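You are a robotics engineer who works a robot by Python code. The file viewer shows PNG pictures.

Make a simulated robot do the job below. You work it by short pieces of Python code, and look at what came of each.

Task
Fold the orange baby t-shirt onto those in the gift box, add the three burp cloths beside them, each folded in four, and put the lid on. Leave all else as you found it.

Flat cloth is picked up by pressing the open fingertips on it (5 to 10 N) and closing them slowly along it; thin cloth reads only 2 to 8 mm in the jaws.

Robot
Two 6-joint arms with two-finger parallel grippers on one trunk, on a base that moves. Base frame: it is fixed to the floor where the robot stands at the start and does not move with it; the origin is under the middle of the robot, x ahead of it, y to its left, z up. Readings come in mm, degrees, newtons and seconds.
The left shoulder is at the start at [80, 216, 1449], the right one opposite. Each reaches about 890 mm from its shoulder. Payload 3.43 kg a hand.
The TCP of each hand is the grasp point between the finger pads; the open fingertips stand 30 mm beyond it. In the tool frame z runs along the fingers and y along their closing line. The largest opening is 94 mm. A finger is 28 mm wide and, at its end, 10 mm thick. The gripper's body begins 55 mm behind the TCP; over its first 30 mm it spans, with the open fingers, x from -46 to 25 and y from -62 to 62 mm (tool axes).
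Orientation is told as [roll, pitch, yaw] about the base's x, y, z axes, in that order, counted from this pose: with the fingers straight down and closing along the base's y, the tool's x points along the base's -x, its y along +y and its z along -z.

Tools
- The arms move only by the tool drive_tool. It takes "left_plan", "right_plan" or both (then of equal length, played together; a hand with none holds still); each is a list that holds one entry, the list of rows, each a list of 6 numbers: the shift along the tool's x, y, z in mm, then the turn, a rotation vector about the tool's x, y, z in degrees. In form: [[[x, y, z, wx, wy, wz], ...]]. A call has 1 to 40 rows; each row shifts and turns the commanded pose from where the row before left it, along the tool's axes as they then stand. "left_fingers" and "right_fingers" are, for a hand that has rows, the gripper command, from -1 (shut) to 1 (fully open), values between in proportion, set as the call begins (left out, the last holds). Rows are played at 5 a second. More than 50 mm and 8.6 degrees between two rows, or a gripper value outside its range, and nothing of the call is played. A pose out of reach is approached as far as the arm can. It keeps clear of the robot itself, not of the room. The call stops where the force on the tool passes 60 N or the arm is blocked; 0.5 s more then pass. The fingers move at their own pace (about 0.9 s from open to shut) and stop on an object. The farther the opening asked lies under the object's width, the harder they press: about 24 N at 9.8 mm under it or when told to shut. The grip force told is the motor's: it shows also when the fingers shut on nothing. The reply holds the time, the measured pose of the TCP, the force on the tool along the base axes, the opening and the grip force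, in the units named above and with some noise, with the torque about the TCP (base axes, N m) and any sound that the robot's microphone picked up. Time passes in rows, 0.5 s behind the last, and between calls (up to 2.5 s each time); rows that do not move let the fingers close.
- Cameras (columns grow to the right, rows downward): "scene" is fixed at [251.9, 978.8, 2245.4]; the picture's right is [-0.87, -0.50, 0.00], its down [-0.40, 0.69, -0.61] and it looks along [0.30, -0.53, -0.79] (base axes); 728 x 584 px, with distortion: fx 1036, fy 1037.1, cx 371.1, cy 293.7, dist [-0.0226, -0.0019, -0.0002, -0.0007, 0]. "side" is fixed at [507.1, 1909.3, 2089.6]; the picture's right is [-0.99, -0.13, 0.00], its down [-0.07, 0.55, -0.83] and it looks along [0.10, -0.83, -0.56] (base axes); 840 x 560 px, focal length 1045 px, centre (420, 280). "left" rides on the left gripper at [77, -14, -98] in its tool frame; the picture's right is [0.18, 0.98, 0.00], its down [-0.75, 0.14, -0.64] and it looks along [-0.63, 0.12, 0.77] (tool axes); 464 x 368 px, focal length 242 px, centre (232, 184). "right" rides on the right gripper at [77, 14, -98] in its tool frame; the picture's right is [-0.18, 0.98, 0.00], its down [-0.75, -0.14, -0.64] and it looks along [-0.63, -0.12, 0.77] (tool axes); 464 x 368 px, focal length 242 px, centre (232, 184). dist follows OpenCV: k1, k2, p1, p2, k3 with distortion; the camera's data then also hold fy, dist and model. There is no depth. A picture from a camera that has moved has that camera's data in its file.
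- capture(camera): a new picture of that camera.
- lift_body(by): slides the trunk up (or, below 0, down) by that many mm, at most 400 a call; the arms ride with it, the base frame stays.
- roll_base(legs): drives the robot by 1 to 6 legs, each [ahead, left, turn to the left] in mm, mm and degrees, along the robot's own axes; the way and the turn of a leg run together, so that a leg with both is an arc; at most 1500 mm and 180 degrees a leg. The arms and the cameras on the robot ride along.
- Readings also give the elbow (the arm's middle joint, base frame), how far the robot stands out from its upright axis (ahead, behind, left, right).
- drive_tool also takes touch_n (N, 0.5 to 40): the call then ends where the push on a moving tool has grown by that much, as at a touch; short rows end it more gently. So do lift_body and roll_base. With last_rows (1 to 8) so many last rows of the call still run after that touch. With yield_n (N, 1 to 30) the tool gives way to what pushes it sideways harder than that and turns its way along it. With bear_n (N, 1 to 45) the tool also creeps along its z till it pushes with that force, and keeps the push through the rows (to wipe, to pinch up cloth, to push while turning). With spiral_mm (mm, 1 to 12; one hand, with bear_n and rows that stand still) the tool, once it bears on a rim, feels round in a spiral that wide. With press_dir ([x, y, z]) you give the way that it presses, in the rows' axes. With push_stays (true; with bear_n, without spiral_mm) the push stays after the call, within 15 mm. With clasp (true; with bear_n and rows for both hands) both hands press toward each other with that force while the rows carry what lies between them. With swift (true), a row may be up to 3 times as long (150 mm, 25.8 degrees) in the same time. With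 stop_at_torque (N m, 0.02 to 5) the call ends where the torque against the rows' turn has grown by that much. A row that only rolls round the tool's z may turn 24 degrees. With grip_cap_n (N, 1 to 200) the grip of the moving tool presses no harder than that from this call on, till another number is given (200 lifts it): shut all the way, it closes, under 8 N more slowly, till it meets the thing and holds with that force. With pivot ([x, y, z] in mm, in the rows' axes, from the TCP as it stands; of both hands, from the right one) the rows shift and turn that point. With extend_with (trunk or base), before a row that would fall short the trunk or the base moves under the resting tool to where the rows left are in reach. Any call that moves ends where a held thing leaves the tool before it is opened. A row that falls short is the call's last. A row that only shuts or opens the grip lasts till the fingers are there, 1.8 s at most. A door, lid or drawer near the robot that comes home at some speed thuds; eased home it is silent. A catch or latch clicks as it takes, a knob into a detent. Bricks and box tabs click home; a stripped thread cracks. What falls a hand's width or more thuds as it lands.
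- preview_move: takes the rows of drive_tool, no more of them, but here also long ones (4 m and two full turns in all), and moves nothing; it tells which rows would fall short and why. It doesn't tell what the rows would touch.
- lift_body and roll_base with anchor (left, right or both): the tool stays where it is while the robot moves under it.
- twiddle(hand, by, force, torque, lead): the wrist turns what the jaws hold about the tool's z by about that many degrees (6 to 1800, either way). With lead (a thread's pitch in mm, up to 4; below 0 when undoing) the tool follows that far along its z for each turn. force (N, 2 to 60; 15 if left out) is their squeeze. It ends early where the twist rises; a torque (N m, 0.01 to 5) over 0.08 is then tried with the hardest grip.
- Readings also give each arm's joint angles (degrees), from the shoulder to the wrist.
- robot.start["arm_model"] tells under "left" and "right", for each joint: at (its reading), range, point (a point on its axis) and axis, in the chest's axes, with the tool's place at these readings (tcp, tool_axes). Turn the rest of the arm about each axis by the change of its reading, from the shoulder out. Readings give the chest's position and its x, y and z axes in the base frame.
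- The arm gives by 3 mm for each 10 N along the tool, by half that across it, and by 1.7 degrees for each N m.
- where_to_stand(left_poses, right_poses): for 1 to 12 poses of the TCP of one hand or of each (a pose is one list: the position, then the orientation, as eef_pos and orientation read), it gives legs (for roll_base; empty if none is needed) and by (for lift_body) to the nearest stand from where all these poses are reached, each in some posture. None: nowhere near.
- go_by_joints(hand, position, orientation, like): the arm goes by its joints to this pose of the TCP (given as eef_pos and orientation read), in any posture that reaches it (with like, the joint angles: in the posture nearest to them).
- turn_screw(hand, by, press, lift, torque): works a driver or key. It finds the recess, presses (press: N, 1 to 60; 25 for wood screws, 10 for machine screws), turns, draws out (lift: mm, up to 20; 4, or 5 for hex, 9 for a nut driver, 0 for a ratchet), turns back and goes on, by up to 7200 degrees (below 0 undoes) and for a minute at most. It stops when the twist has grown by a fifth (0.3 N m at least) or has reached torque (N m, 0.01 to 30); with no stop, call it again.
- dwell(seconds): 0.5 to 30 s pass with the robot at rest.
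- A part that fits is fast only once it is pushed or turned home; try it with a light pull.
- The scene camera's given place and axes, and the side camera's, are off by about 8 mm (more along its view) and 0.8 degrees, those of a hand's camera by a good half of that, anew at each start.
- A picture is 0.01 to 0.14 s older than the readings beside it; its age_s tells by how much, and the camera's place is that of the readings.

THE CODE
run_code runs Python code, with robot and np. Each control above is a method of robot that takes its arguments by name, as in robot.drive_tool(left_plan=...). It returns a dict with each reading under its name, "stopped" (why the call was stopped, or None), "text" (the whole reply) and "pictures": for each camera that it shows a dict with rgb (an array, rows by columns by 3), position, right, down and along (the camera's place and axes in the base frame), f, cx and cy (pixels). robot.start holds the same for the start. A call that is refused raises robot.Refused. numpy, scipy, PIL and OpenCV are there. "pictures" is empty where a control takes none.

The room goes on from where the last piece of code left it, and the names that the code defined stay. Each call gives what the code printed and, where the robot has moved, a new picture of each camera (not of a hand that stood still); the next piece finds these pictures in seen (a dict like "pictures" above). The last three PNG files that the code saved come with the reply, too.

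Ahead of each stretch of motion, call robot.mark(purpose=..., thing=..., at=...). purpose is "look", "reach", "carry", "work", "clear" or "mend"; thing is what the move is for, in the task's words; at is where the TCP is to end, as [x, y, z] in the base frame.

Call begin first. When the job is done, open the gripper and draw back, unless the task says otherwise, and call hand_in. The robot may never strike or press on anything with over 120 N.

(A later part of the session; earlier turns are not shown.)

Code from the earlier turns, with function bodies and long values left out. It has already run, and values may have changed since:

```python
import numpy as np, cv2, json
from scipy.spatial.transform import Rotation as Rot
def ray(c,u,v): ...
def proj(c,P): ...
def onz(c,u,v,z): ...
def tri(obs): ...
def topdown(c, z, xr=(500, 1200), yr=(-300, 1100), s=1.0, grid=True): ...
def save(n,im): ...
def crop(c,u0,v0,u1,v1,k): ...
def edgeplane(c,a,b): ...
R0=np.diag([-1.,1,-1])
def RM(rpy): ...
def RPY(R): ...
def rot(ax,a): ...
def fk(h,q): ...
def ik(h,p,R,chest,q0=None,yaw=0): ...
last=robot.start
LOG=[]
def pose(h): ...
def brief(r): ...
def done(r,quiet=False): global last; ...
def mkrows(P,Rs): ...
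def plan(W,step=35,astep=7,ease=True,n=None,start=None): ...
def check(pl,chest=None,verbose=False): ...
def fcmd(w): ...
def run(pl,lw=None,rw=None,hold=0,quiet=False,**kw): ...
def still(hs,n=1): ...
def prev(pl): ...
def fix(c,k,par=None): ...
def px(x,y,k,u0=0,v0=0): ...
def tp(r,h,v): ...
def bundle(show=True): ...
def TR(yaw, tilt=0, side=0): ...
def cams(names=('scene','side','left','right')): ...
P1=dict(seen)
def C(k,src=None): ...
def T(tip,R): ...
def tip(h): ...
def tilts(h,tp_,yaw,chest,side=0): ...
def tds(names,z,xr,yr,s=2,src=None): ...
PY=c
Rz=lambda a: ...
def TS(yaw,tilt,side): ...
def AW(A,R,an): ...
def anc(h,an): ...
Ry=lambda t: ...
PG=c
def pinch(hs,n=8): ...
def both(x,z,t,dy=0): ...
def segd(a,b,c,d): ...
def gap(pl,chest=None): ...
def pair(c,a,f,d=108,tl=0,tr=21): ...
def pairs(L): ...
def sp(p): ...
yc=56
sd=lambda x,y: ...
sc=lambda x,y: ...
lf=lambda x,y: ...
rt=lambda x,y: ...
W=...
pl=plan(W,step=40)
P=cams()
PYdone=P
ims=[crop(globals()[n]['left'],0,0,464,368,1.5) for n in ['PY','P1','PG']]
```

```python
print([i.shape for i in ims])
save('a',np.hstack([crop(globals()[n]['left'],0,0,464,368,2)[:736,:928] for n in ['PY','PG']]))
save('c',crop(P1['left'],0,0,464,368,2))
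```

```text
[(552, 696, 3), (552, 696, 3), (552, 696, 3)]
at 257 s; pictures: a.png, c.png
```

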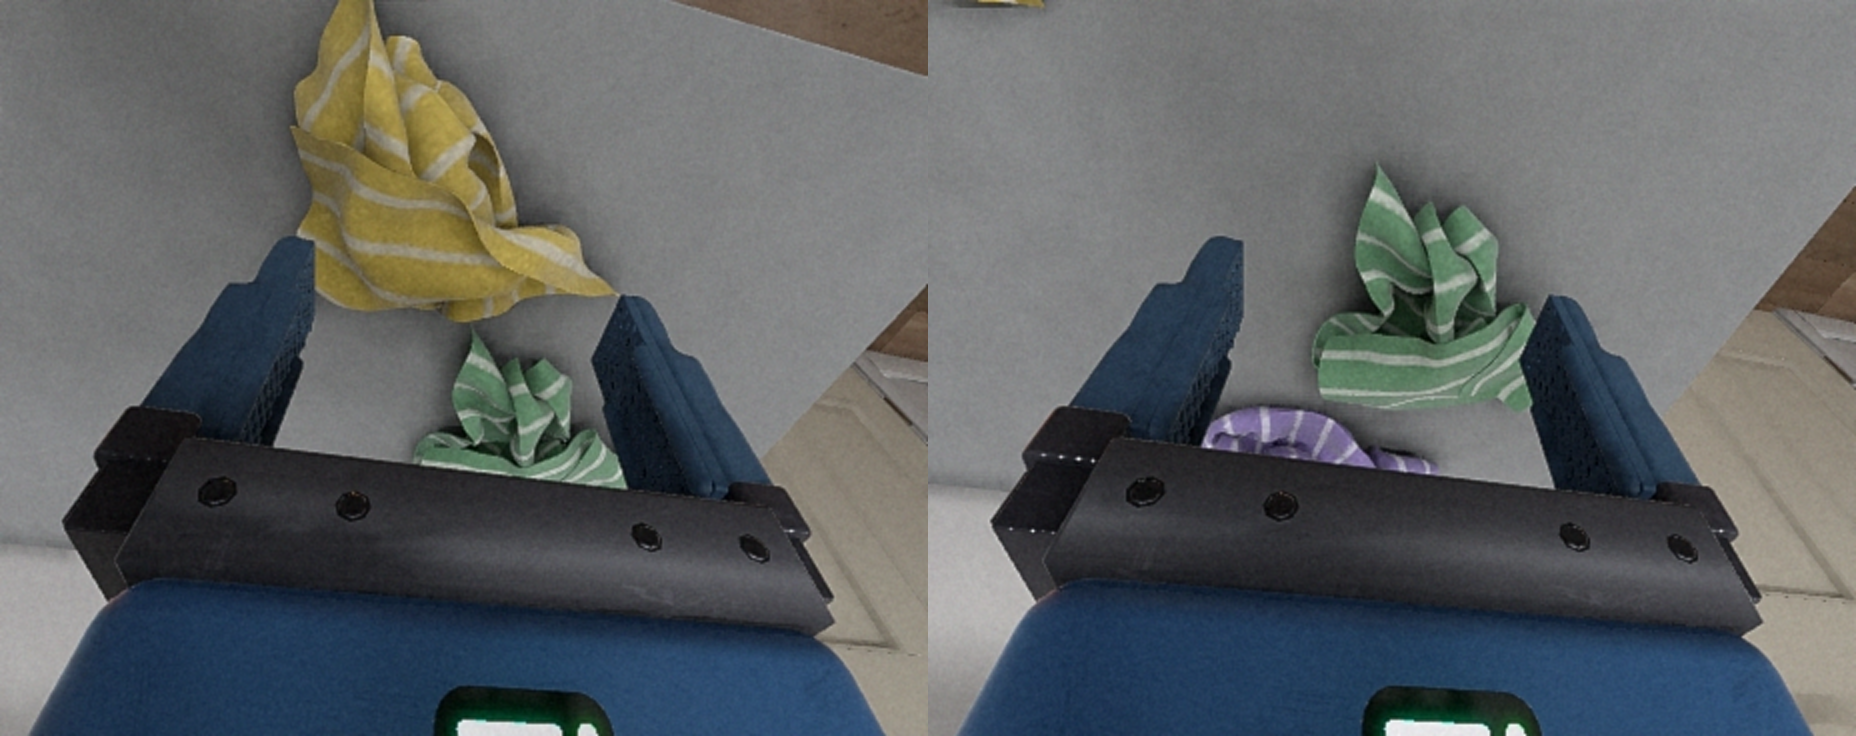

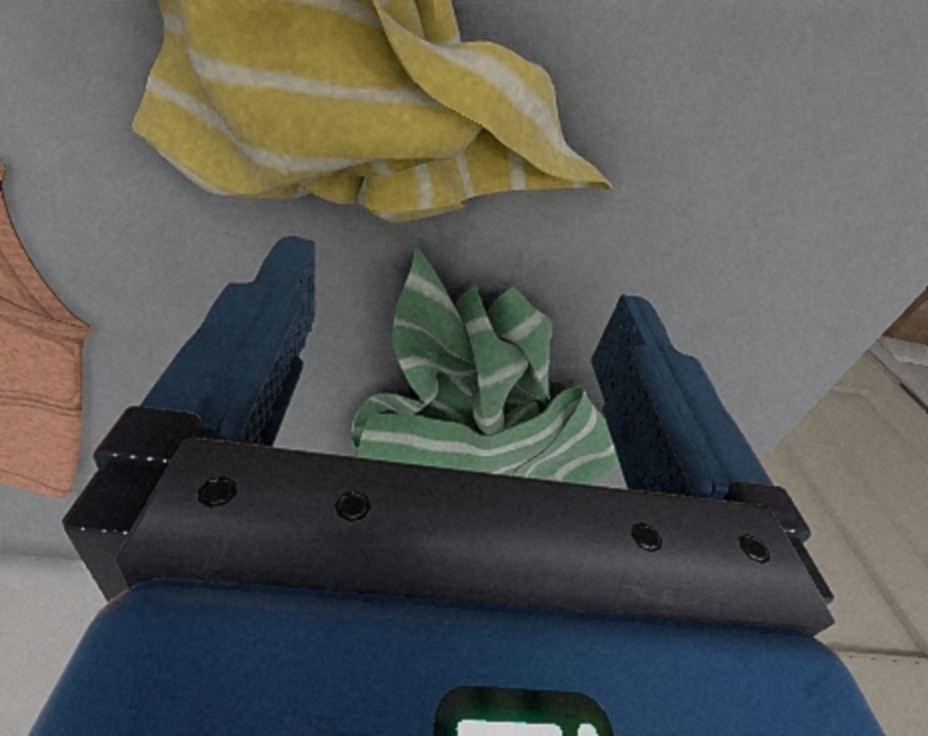

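```python
g1,g2,g3,gd=C('left',PY),C('left',PG),C('left',P1),C('side',PYdone)
save('a',np.hstack([crop(PG['left'],200,70,280,170,7),crop(P1['left'],180,115,260,215,7),crop(PY['left'],210,150,290,250,7)]))
save('b',crop(PYdone['side'],260,525,350,560,14))
print(tri([(g1,*px(474,322,2)),(g2,*px(450,163,2)),(g3,*px(417,249,2)),(gd,*px(1295,555,5,80,440))]))
print(tri([(g1,*px(474,322,2)),(g2,*px(450,163,2)),(g3,*px(417,249,2))]))
```

```text
(array([765.9, 791.5, 802.9]), [5.2, 1.0, 3.3, 2.3])
(array([773.8, 792.8, 785.2]), [1.8, 1.6, 3.4])
at 257 s; pictures: a.png, b.png
```

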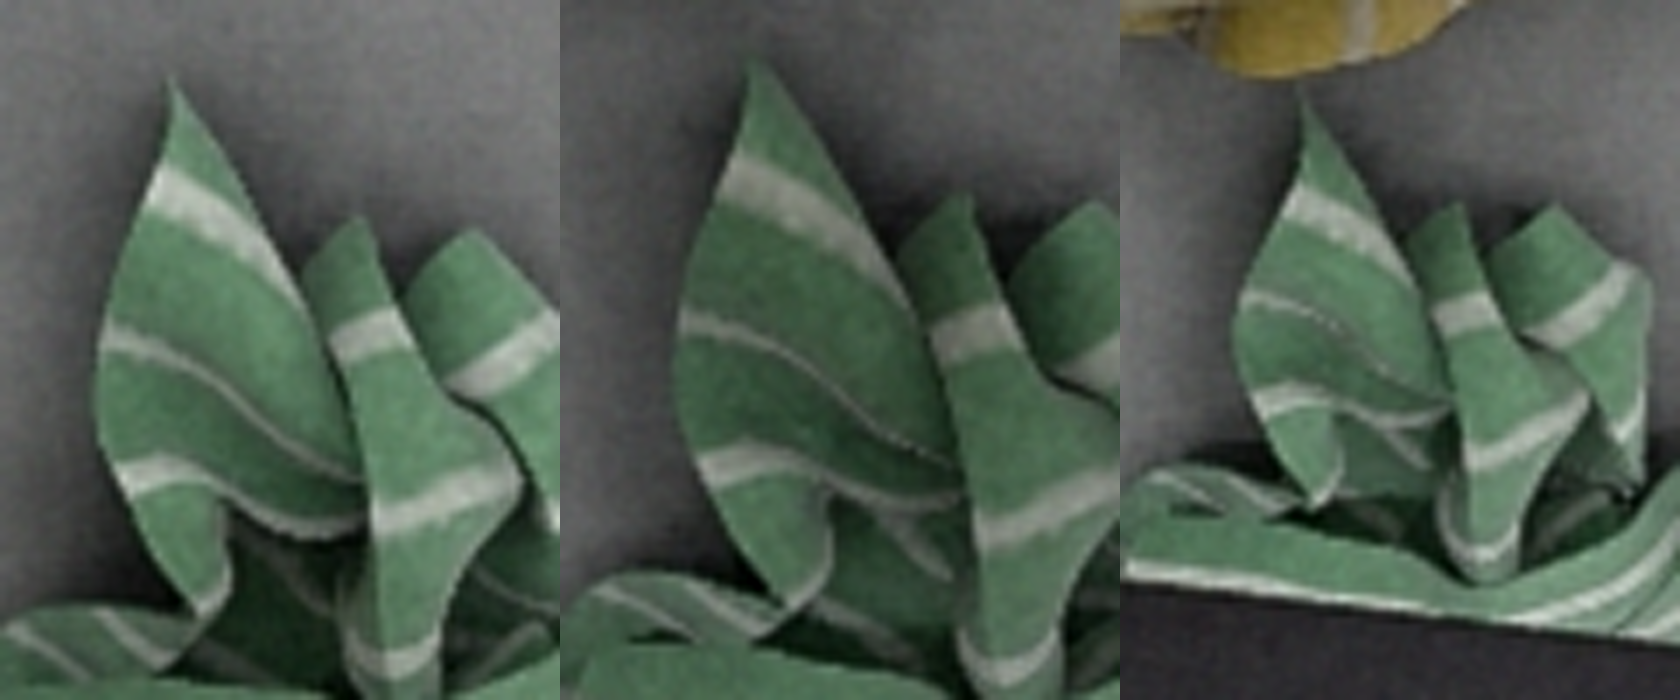

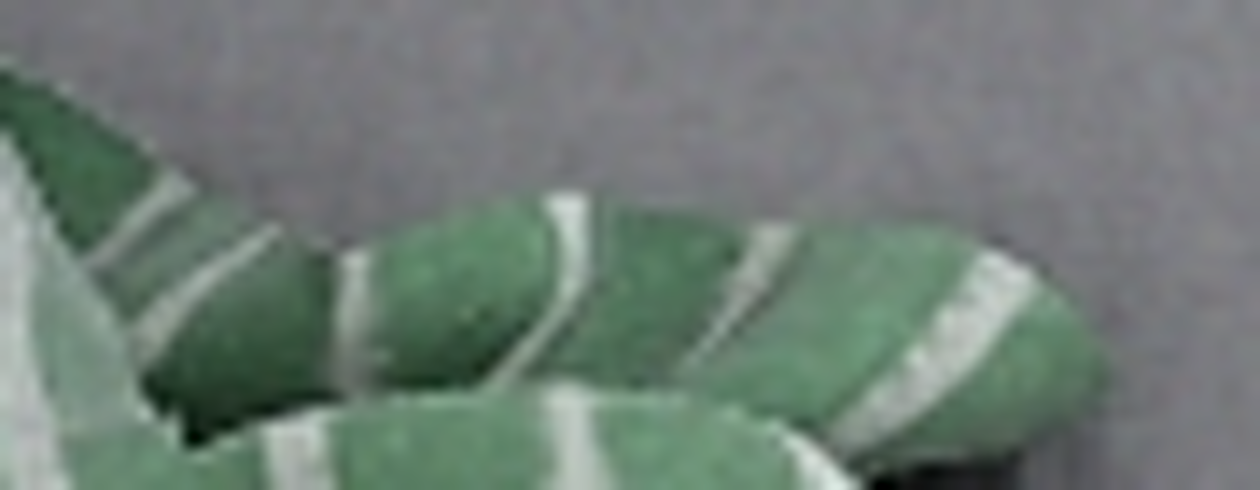

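```python
D={'tip':[(171,75),(192,58),(182,90),(1112,375)],'s1':[(155,180),(170,165),(172,197),(1010,262)],'s2':[(103,335),(120,322),(122,298),(775,228)],'s3':[(122,480),(143,468),(140,405),(568,195)],'s4':[(203,610),(228,607),(197,500),(355,252)],'s1low':[(300,305),(350,305),(290,285),(840,445)]}
for k,(a,b,c,d) in D.items():
    print(k,tri([(g2,*px(*a,7,200,70)),(g3,*px(*b,7,180,115)),(g1,*px(*c,7,210,150)),(gd,*px(*d,14,260,525))]))
print(onz(gd,*px(1112,375,14,260,525),803),onz(g2,*px(171,75,7,200,70),803))
```

```text
tip (array([766.1, 790.5, 802. ]), [0.5, 2.2, 2.5, 1.0])
s1 (array([777. , 790.5, 819.6]), [0.4, 1.0, 0.8, 0.6])
s2 (array([805.9, 786.1, 817.8]), [0.2, 0.8, 1.2, 0.7])
s3 (array([827.2, 793.2, 827.2]), [0.4, 0.5, 0.4, 0.2])
s4 (array([847.3, 810.3, 834.1]), [1.0, 0.4, 1.3, 0.2])
s1low (array([792.4, 818.8, 821.6]), [0.9, 2.2, 1.6, 1.8])
[766.3 790.2 803. ] [765.8 791.1 803. ]
at 257 s; pictures: none, as the robot has not moved
```

```python
def Rof(o): return Rot.from_euler('xyz',o,degrees=True).as_matrix()@R0
for i,r in enumerate(LOG):
    if 120<r['time']<218:
        s=''
        for h in ['left','right']:
            R=Rof(r[h+'_orientation']); t=np.array(r[h+'_eef_pos'])+30*R[:,2]
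            s+=' | %s %s w%.1f'%(t.round(),np.round(r[h+'_orientation']),r[h+'_width'])
        print(i,r['time'],np.round(r['chest position']),s)
```

```text
52 121.3 [ 275.  452. 1499.]  | [712. 835. 900.] [  5.  -8. -90.] w1.9 | [677. 401. 974.] [ -2. -12.  10.] w59.5
53 125.7 [ 275.  451. 1499.]  | [ 763.  539. 1215.] [ 46.   0. -90.] w1.9 | [755. 319. 965.] [  0. -62.  90.] w50.5
54 129.7 [ 275.  452. 1499.]  | [ 786.  530. 1228.] [  60.    0. -168.] w1.9 | [735. 346. 990.] [  0. -66.  90.] w50.5
55 131.7 [ 275.  452. 1499.]  | [ 786.  531. 1228.] [  60.    0. -168.] w1.9 | [797. 383. 889.] [ -0. -60.  72.] w44.5
56 133.4 [ 275.  452. 1499.]  | [ 785.  531. 1228.] [  60.    0. -168.] w1.9 | [829. 471. 861.] [ -0. -60.  72.] w44.5
57 134.4 [ 275.  452. 1499.]  | [ 785.  531. 1228.] [  60.    0. -168.] w1.9 | [829. 471. 861.] [ -0. -60.  72.] w6.3
58 138.5 [ 275.  452. 1499.]  | [ 700.  600. 1085.] [ 20.   0. -90.] w1.9 | [ 702.  249. 1085.] [-20.  -8.  90.] w6.3
59 142.8 [ 275.  452. 1499.]  | [ 700.  612. 1085.] [ 20.  -0. -90.] w1.9 | [ 700.  242. 1085.] [-20.  -8.  90.] w6.4
60 144.9 [ 275.  452. 1499.]  | [ 663.  614. 1069.] [ 22.  25. -80.] w1.9 | [ 660.  239. 1063.] [-21.  17.  83.] w6.4
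61 147.9 [ 275.  452. 1499.]  | [ 677.  614. 1071.] [  68.   26. -105.] w1.9 | [ 668.  241. 1061.] [-21.  13.  85.] w6.4
62 152.7 [ 275.  452. 1499.]  | [676. 615. 922.] [  52.   22. -111.] w1.9 | [668. 240. 913.] [-6. 12. 89.] w6.4
63 156.6 [ 275.  452. 1499.]  | [619. 615. 919.] [  45.   19. -114.] w1.9 | [623. 240. 911.] [-6. 12. 89.] w6.4
64 159.6 [ 275.  452. 1499.]  | [719. 610. 814.] [   4.   -2. -119.] w1.9 | [719. 236. 813.] [10.  6. 92.] w6.4
65 160.4 [ 274.  452. 1499.]  | [715. 612. 811.] [   4.   -3. -120.] w1.9 | [712. 237. 811.] [10.  6. 91.] w6.4
66 161.4 [ 275.  452. 1499.]  | [722. 619. 815.] [   4.   -2. -120.] w25.9 | [726. 232. 815.] [10.  6. 91.] w30.2
67 165.7 [ 275.  452. 1499.]  | [760. 800. 961.] [ 0. -0. -0.] w93.8 | [672. 422. 874.] [0. 0. 0.] w44.3
68 167.1 [ 275.  452. 1499.]  | [760. 799. 961.] [ 0. -0. -0.] w93.8 | [677. 425. 805.] [0. 0. 0.] w44.3
69 167.9 [ 273.  451. 1500.]  | [758. 799. 962.] [ 0. -0. -0.] w93.8 | [677. 425. 802.] [ 0. -0.  0.] w44.3
70 173.3 [ 274.  452. 1499.]  | [759. 800. 961.] [ 0. -0. -0.] w93.8 | [678. 427. 802.] [ 0. -0. -0.] w2.5
71 174.9 [ 275.  452. 1499.]  | [760. 799. 961.] [ 0. -0. -0.] w93.8 | [676. 424. 861.] [-0.  0.  0.] w2.4
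72 176.5 [ 274.  452. 1500.]  | [759. 800. 961.] [ 0. -0. -0.] w93.8 | [661. 426. 810.] [ 0. -0.  0.] w2.5
73 177.8 [ 275.  452. 1499.]  | [760. 799. 961.] [ 0. -0. -0.] w93.8 | [660. 425. 806.] [-0.  0.  0.] w49.8
74 179.1 [ 275.  452. 1499.]  | [760. 799. 961.] [ 0. -0. -0.] w93.8 | [655. 425. 851.] [ 0. -3.  0.] w49.8
75 182.7 [ 275.  451. 1499.]  | [726. 569. 836.] [  0.   0. -88.] w25.7 | [740. 279. 835.] [-0. -0. 98.] w25.9
76 183.8 [ 275.  452. 1499.]  | [724. 569. 806.] [  0.  -0. -95.] w25.7 | [740. 277. 806.] [  0.  -0. 102.] w25.9
77 184.7 [ 274.  452. 1500.]  | [724. 569. 803.] [  0.  -0. -95.] w25.6 | [740. 277. 803.] [  0.   0. 102.] w25.9
78 186.7 [ 273.  451. 1499.]  | [722. 569. 803.] [ -0.  -0. -95.] w0.0 | [739. 277. 803.] [ -0.   0. 102.] w0.0
79 189.6 [ 275.  452. 1499.]  | [619. 603. 913.] [  6.   0. -90.] w0.0 | [626. 235. 913.] [-6. -0. 90.] w0.0
80 191.9 [ 275.  452. 1499.]  | [732. 562. 805.] [   0.   -0. -102.] w29.0 | [747. 279. 804.] [  0.   0. 109.] w29.0
81 192.9 [ 274.  452. 1499.]  | [732. 562. 803.] [   0.   -0. -102.] w29.1 | [746. 279. 803.] [  0.   0. 109.] w29.0
82 193.9 [ 273.  452. 1499.]  | [752. 560. 803.] [   0.   -0. -102.] w29.6 | [763. 282. 802.] [  0.  -0. 109.] w28.9
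83 195.0 [ 272.  452. 1499.]  | [752. 560. 802.] [  -1.   -0. -102.] w29.3 | [763. 282. 802.] [  0.  -0. 109.] w28.9
84 200.5 [ 273.  452. 1499.]  | [754. 560. 803.] [  -1.   -0. -102.] w2.9 | [766. 282. 802.] [ -0.   0. 109.] w1.8
85 201.7 [ 276.  451. 1499.]  | [751. 565. 826.] [ -0.  -0. -98.] w2.8 | [758. 275. 824.] [  0.   0. 103.] w0.6
86 204.7 [ 275.  452. 1499.]  | [ 784.  602. 1022.] [ 12.   0. -90.] w2.8 | [ 785.  240. 1023.] [-12.  -0.  90.] w0.6
87 207.3 [ 275.  452. 1499.]  | [ 784.  602. 1022.] [ 12.   0. -90.] w2.8 | [787. 368. 804.] [-0.  0. 90.] w35.6
88 208.3 [ 274.  452. 1499.]  | [ 784.  602. 1022.] [ 12.   0. -90.] w2.8 | [788. 369. 802.] [-0.  0. 90.] w35.6
89 213.7 [ 274.  452. 1499.]  | [ 784.  602. 1023.] [ 12.   0. -90.] w2.8 | [787. 369. 802.] [-0.  0. 90.] w2.9
90 217.0 [ 275.  452. 1499.]  | [ 786.  602. 1028.] [ 12.  -0. -90.] w2.8 | [ 786.  241. 1028.] [-12.   0.  90.] w2.8
at 257 s; pictures: none, as the robot has not moved
```

```python
robot.mark(purpose='reach',thing='green burp cloth',at=[765,797,880])
r=done(robot.roll_base(legs=[[0,263,0]]),True)
print(last['robot x, y, heading'],last['stopped'])
W={'left':[T((715,700,950),TR(-25,4)),T((755,792,868),TR(15,0))],
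   'right':[T((690,285,985),TR(90,5,25)),T((730,320,985),TR(90,0,55))]}
pl=plan(W,step=40,astep=8); check(pl); gap(pl)
r=run(pl,lw=50,rw=45)
P=cams()
save('b',np.hstack([crop(P['left'],110,40,400,260,4)]))
```

```text
[275.8, 451.3, 0.2] None
left rows 13 max err 0.0 at 7 lowest elbow [ 359.5  664.6 1135.2] q min [ -23.   -5.    0.   77.   -3. -104.  -48.] max [ 17.  11.   0. 116.   0. -88.  -2.]
right rows 13 max err 0.0 at 7 lowest elbow [ 352.5  235.1 1135.2] q min [  -3.  -12.    0.   87.   -0. -105.  -97.] max [  16.    5.    0.  123.   54. -103.  -87.]
gap fore-fore 291 fore-hand 291 hand-hand 291
t 263.1 stopped None chest [ 275.1  453.7 1499.3]
  left [756.3 794.  897.3] [-0.2 -0.1 14.8] F [ 0.9 -0.5  1.6] w 49.8 g 0.2 q [ 17.  11.   0.  77.   0. -88.  -2.]
  right [ 729.9  297.4 1003.2] [ -0.1 -54.8  90.1] F [-2.6 -0.6 -3.9] w 45.1 g 0.0 q [  16.    5.    0.   88.   54. -105.  -97.]
   left joints allow a turn about the tool's z of: [170.0, -170.0] | right joints allow a turn about the tool's z of: [270.0, -70.0]
at 263 s; pictures: scene, right, left, side, b.png
```

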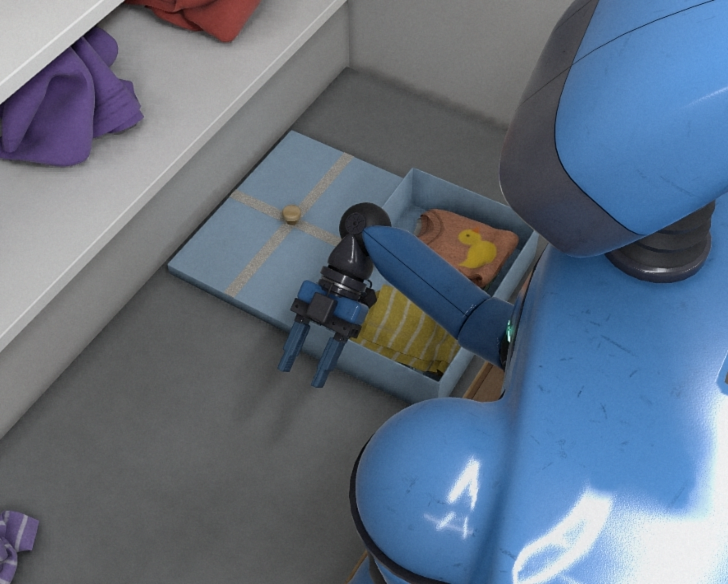

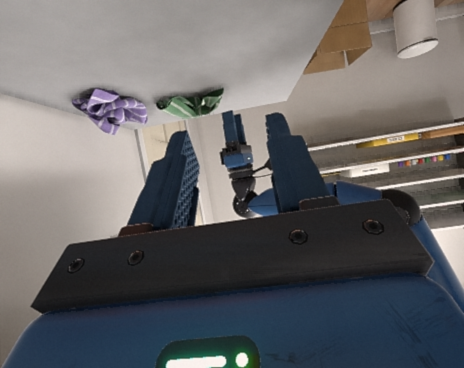

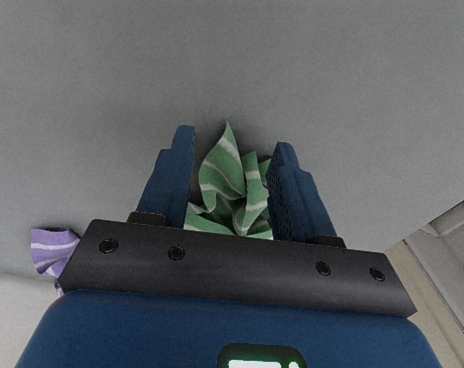

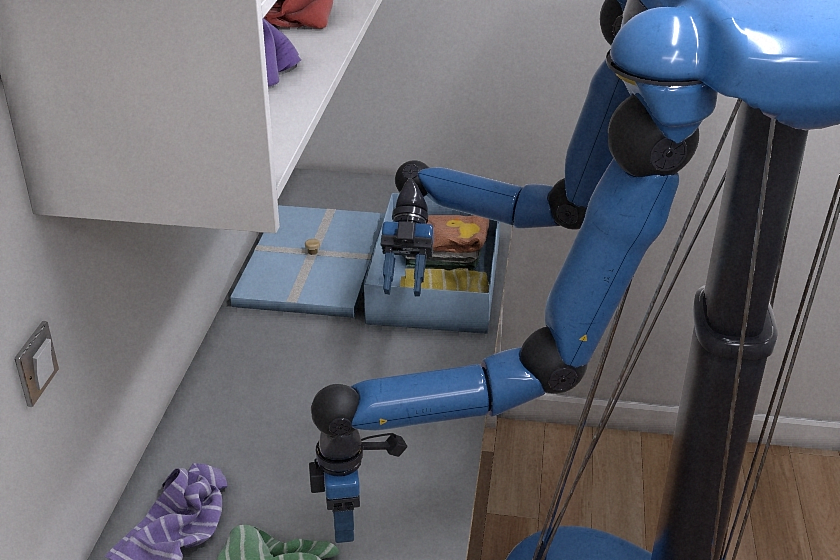

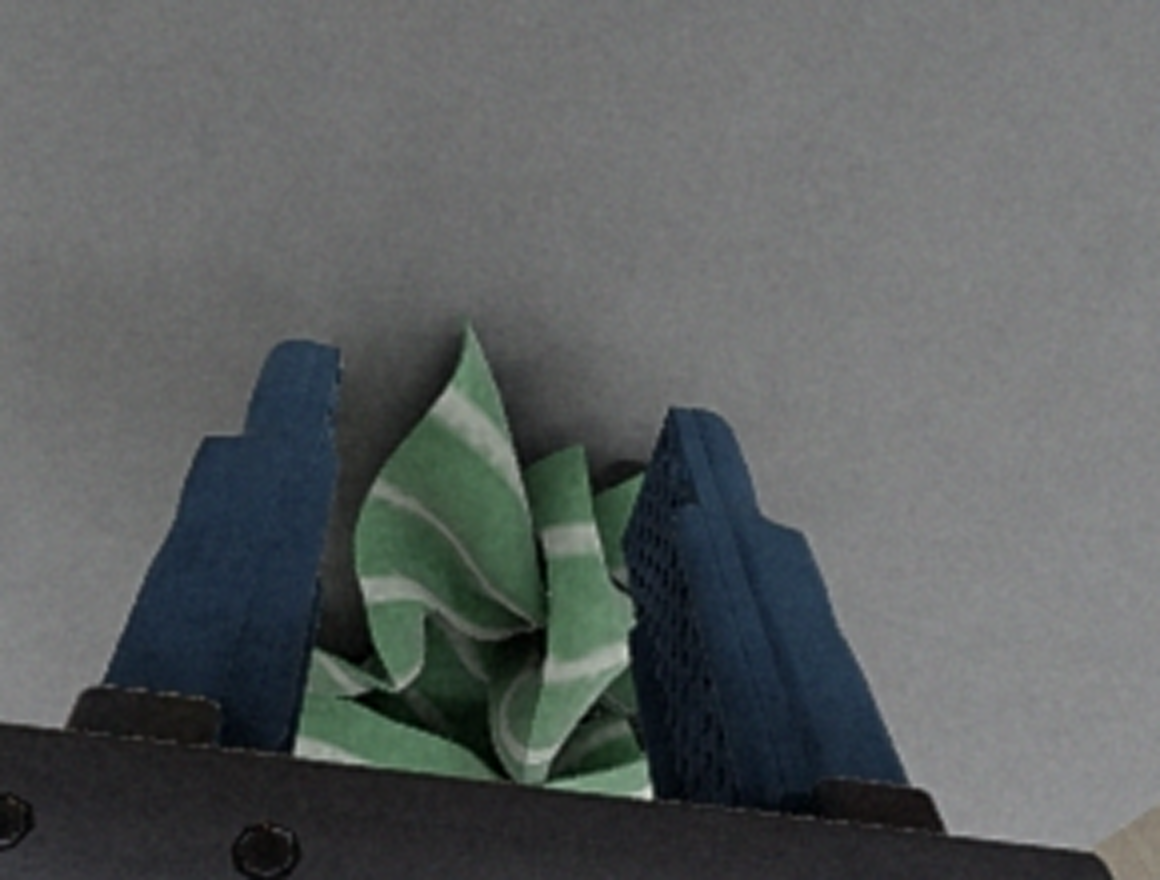

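```python
PG2=P
pl=plan({'left':[T((772,794,835),TR(23)),T((774,794,804),TR(25))]},step=22); check(pl)
r=run(pl,lw=42,quiet=True)
r=run(still(['left'],2),lw=0,grip_cap_n=200)
P=cams(['left','side','right'])
save('b',np.hstack([crop(P['left'],110,40,400,260,4)]))
```

```text
left rows 5 max err 0.0 at 1 lowest elbow [ 454.   700.6 1150.5] q min [ 16.  11.   0.  56.  -0. -88.  -3.] max [ 17.  17.   0.  77.   0. -73.   8.]
t 266.6 stopped None chest [ 275.2  453.7 1499.3]
  left [772.5 794.7 834.4] [ 0.3  0.4 25.4] F [-0.1 -1.   0.6] w 2.1 g 23.4 q [ 16.  17.   0.  56.  -0. -74.   9.]
  right [ 730.3  297.4 1002.9] [ -0.1 -54.8  90.1] F [-2.  -0.8 -4.3] w 45.1 g 0.1 q [  16.    5.    0.   88.   54. -105.  -97.]
   left joints allow a turn about the tool's z of: [180.0, -160.0]
at 267 s; pictures: scene, left, side, b.png
```

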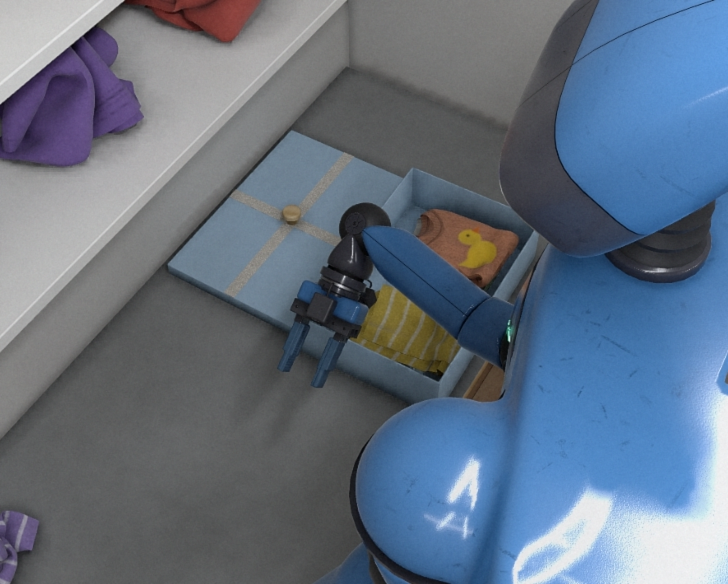

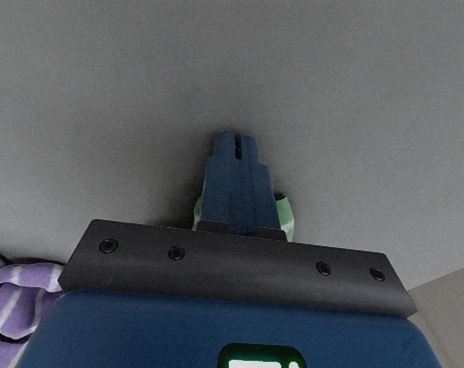

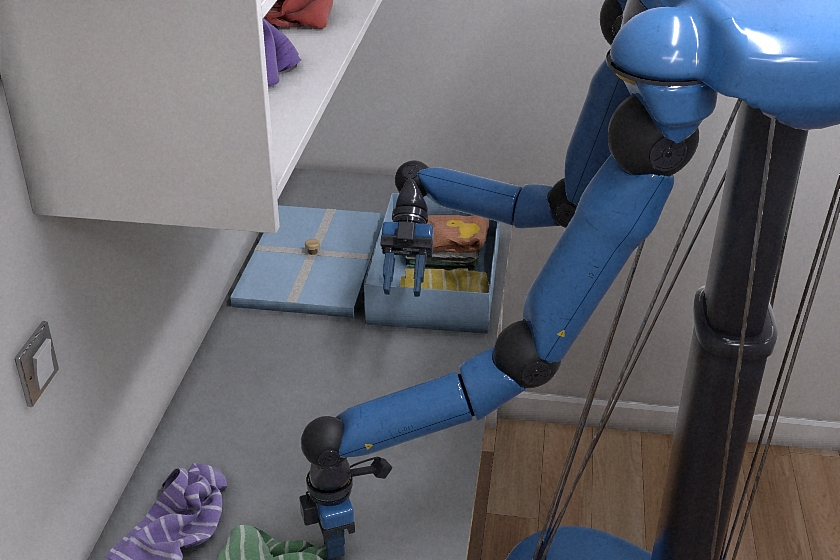

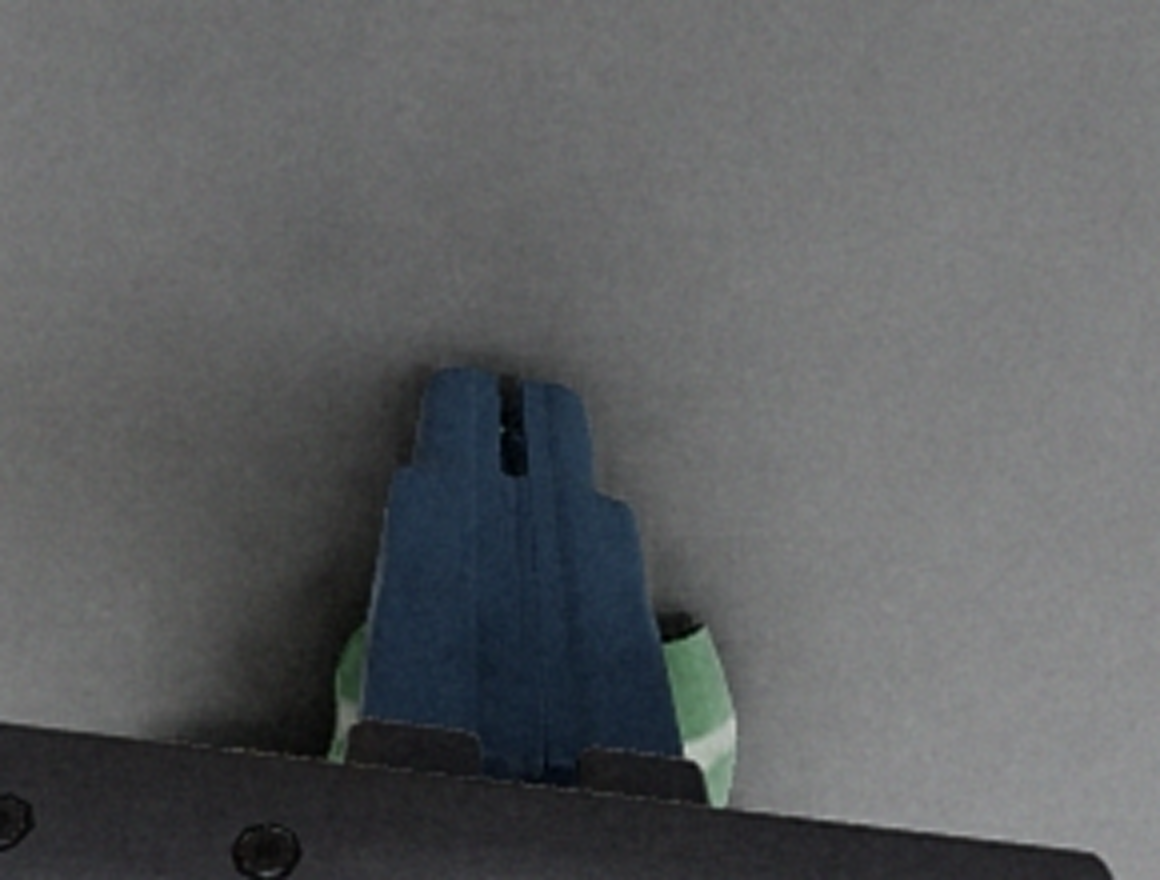

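```python
W={'left':[T((782,790,890),TR(15,2)),T((790,740,1030),TR(-25,18)),T((785,640,1160),TR(-65,38)),T((778,545,1228),TR(-90,50))]}
pl=plan(W,step=40,astep=8); check(pl); gap(pl)
robot.mark(purpose='work',thing='green burp cloth',at=[755,545,1247])
r=run(pl)
P=cams(); GA=P
save('b',np.hstack([crop(P['left'],0,0,464,300,2),crop(P['right'],0,0,464,300,2)]))
save('a',np.hstack([crop(P['scene'],60,280,340,584,3),crop(P['side'],250,180,480,484,3)]))
```

```text
left rows 19 max err 0.0 at 14 lowest elbow [ 397.9  667.  1137.8] q min [ -27.    1.    0.   56.  -21. -100.  -75.] max [ 16.  17.   0. 141.   4. -74.   9.]
gap fore-fore 400 fore-hand 422 hand-hand 394
t 271.0 stopped None chest [ 275.3  453.7 1499.3]
  left [ 751.7  544.7 1247. ] [ 50.   -0.1 -90.1] F [ 2.5  1.7 -0.5] w 2.1 g 23.9 q [-28.   3.   0. 142. -21. -98. -74.]
  right [ 730.4  297.4 1002.9] [ -0.1 -54.8  90.1] F [-1.9 -0.4 -4.6] w 45.1 g 0.0 q [  16.    5.    0.   88.   54. -105.  -97.]
   left joints allow a turn about the tool's z of: [90.0, -240.0]
at 271 s; pictures: scene, left, side, b.png, a.png
```

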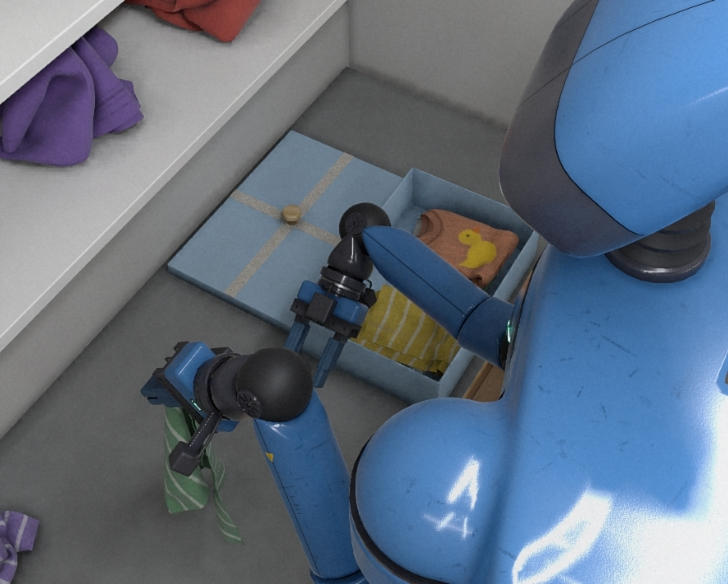

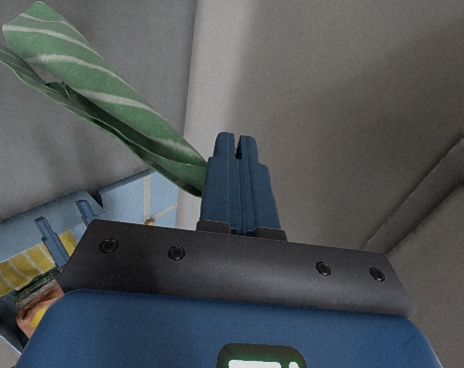

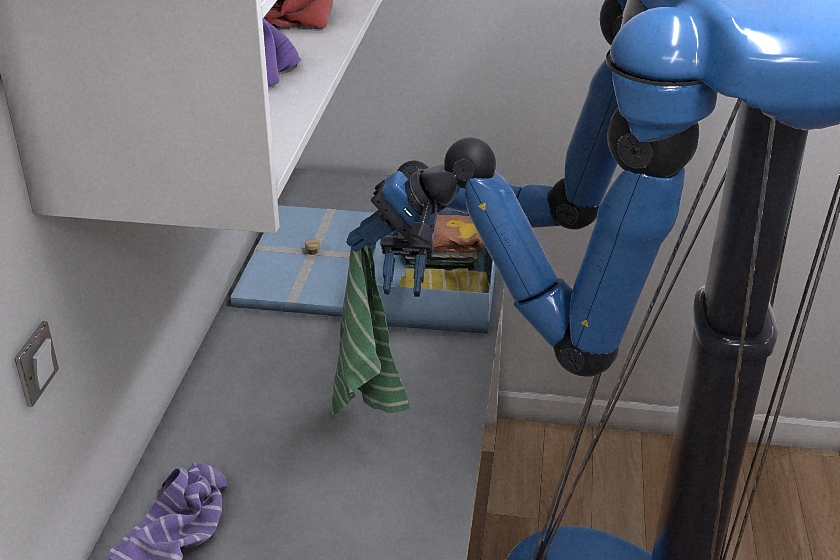

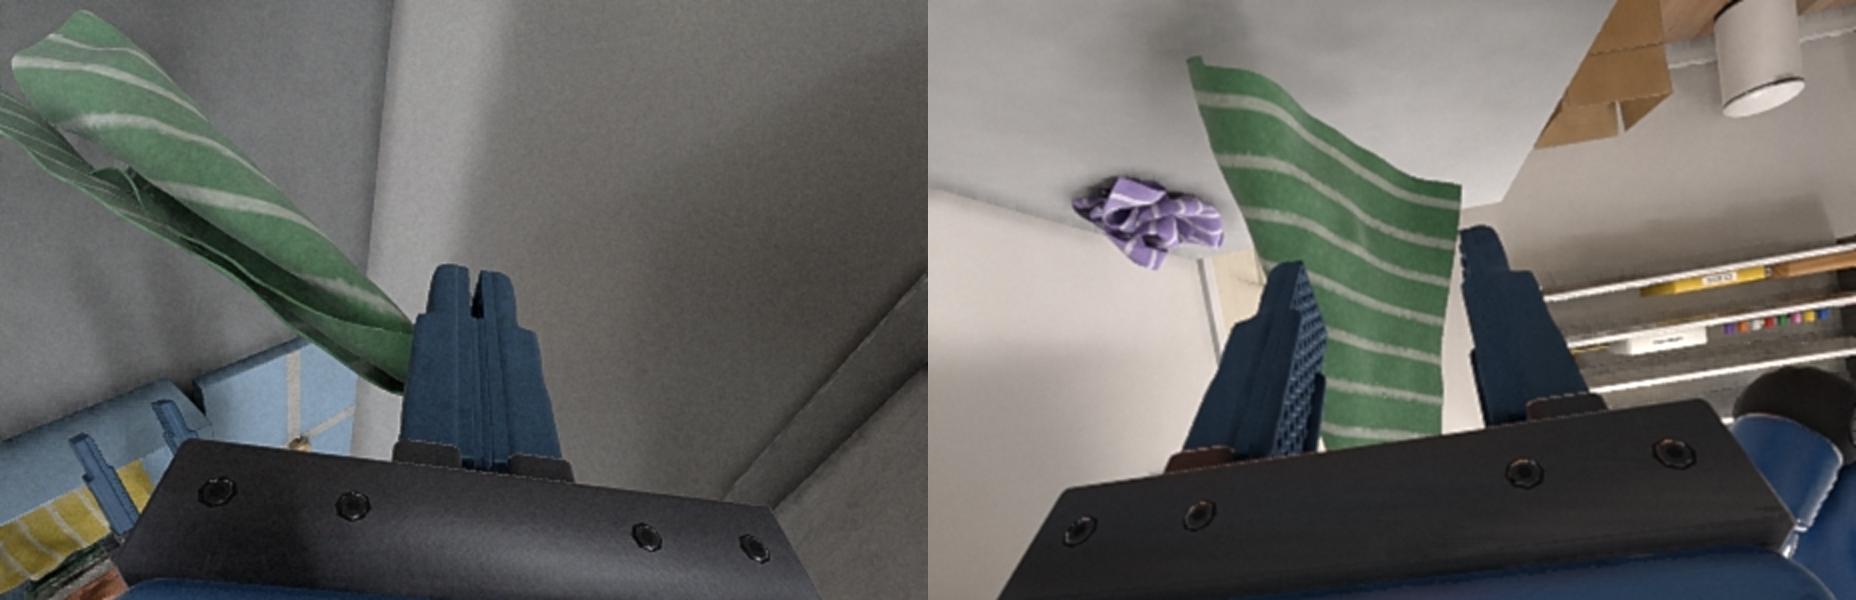

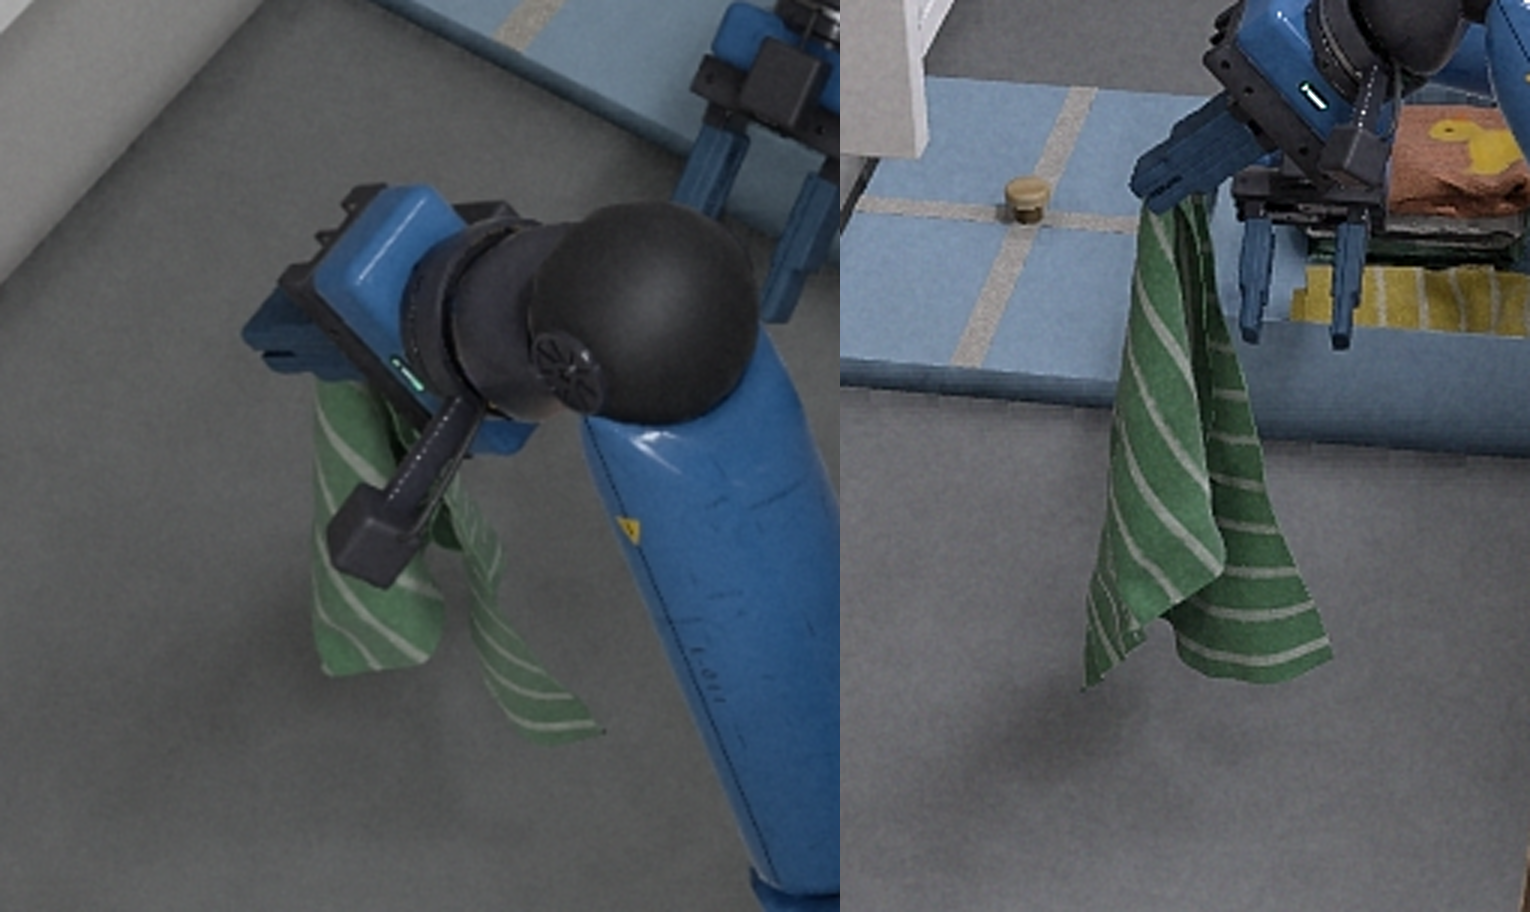

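```python
cs,cd,cl,cr=[C(k,P) for k in ['scene','side','left','right']]
sd=lambda x,y:(cd,*px(x-840,y,3,250,180)); sc=lambda x,y:(cs,*px(x,y,3,60,280)); lf=lambda x,y:(cl,*px(x,y,2)); rt=lambda x,y:(cr,*px(x-928,y,2))
N,e=tri([sd(1333,657),sc(603,732),rt(1460,185)]); print('neighbour',N,e,np.linalg.norm(N-tip('left')))
Dg,e=tri([sd(1085,688),sc(325,672),rt(1190,58)]); print('diag',Dg,e,np.linalg.norm(Dg-tip('left')))
s1,e=tri([sd(1326,640),sc(590,720),rt(1459,208)]); print('s1',s1,e)
s2,e=tri([sd(1311,604),sc(568,695),rt(1455,244)]); print('s2',s2,e)
print('low',tri([sd(1255,683),sc(535,745),rt(1420,180)]))
save('a',np.hstack([crop(P['scene'],205,490,255,555,10),crop(P['side'],360,360,420,425,10),crop(P['right'],205,65,275,130,10)]))
print(tip('left'))
```

```text
neighbour [684.3 514.7 905.1] [7.6, 7.2, 9.0] 336.3800917813139
diag [846.7 495.7 813.4] [21.4, 22.3, 12.2] 423.3485389080127
s1 [687.8 517.4 919.6] [7.4, 6.7, 8.4]
s2 [695.3 518.5 943.9] [5.1, 5.2, 6.8]
low (array([717.1, 530.5, 892.3]), [9.1, 10.1, 4.8])
[ 774.7  544.6 1227.7]
at 271 s; pictures: a.png
```

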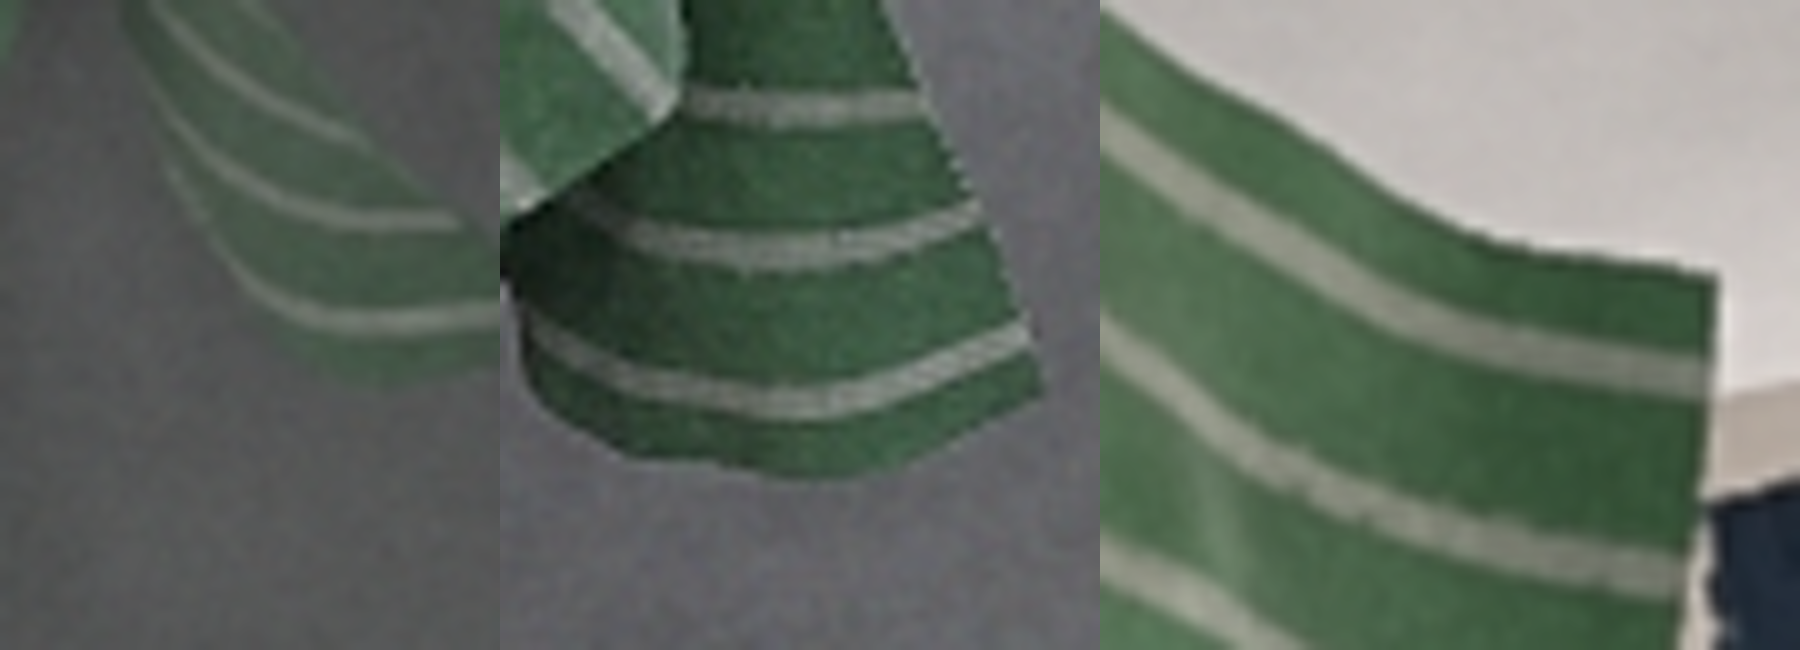

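```python
P=cams(); P2_=cams(); GA=P
for k in P: print(k,np.abs(P[k]['rgb'].astype(int)-P2_[k]['rgb']).max())
save('a',np.hstack([crop(P['scene'],150,470,260,560,7),crop(P['side'],320,340,430,430,7)]))
save('b',crop(P['right'],110,10,290,150,6))
```

```text
scene 58
side 98
left 98
right 132
at 274 s; pictures: a.png, b.png
```

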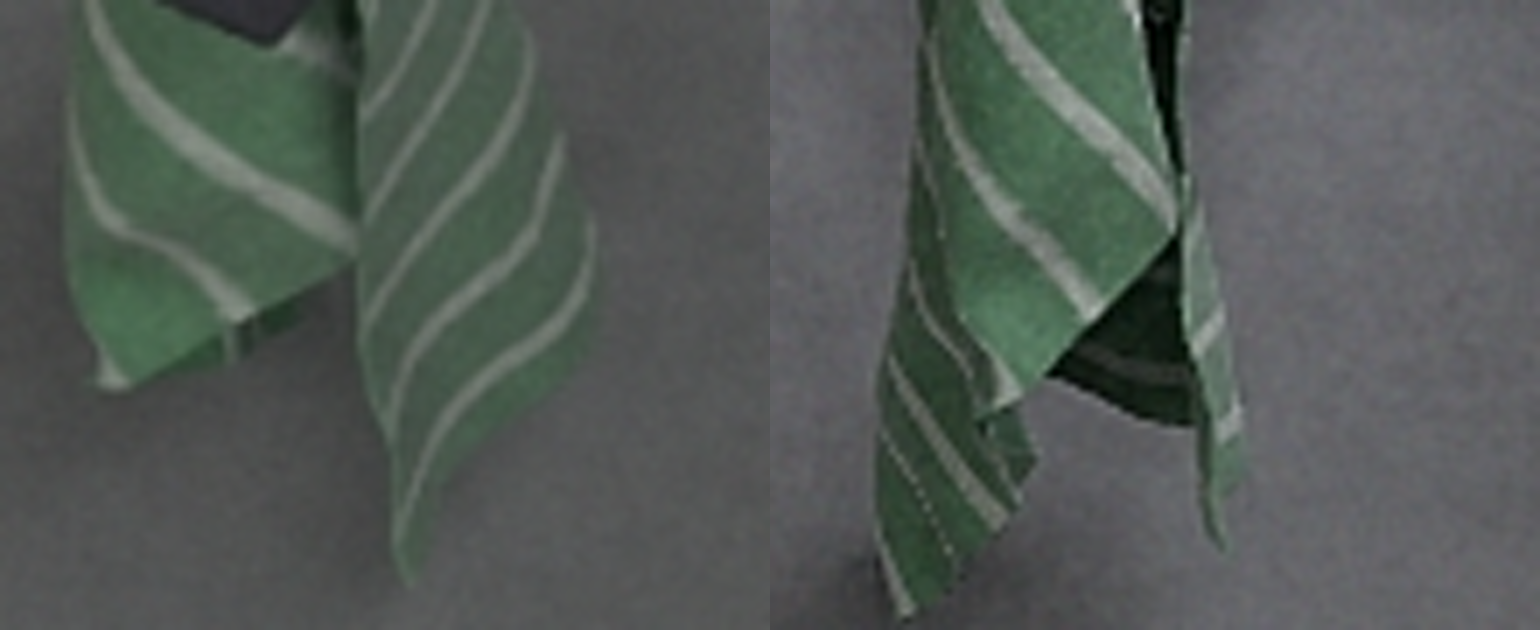

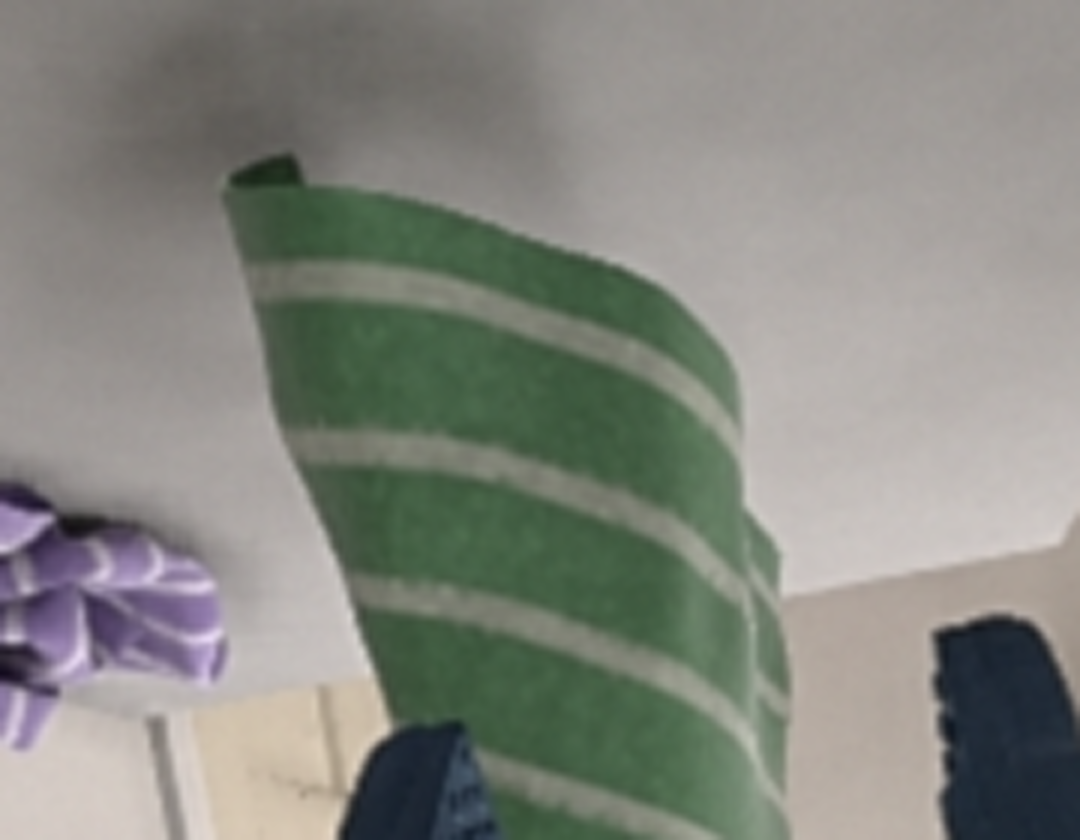

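```python
r=done(robot.dwell(seconds=2),True)
P=cams(); P2_=cams(); GA=P2_
for k in P: print(k,(np.abs(cv2.blur(P[k]['rgb'],(3,3)).astype(int)-cv2.blur(P2_[k]['rgb'],(3,3))).max(2)>25).sum())
P=P2_
save('a',np.hstack([crop(P['scene'],150,470,260,560,7),crop(P['side'],320,340,430,430,7)]))
save('b',crop(P['right'],110,10,290,150,6))
```

```text
scene 0
side 0
left 0
right 8491
at 278 s; pictures: scene, side, a.png, b.png
```

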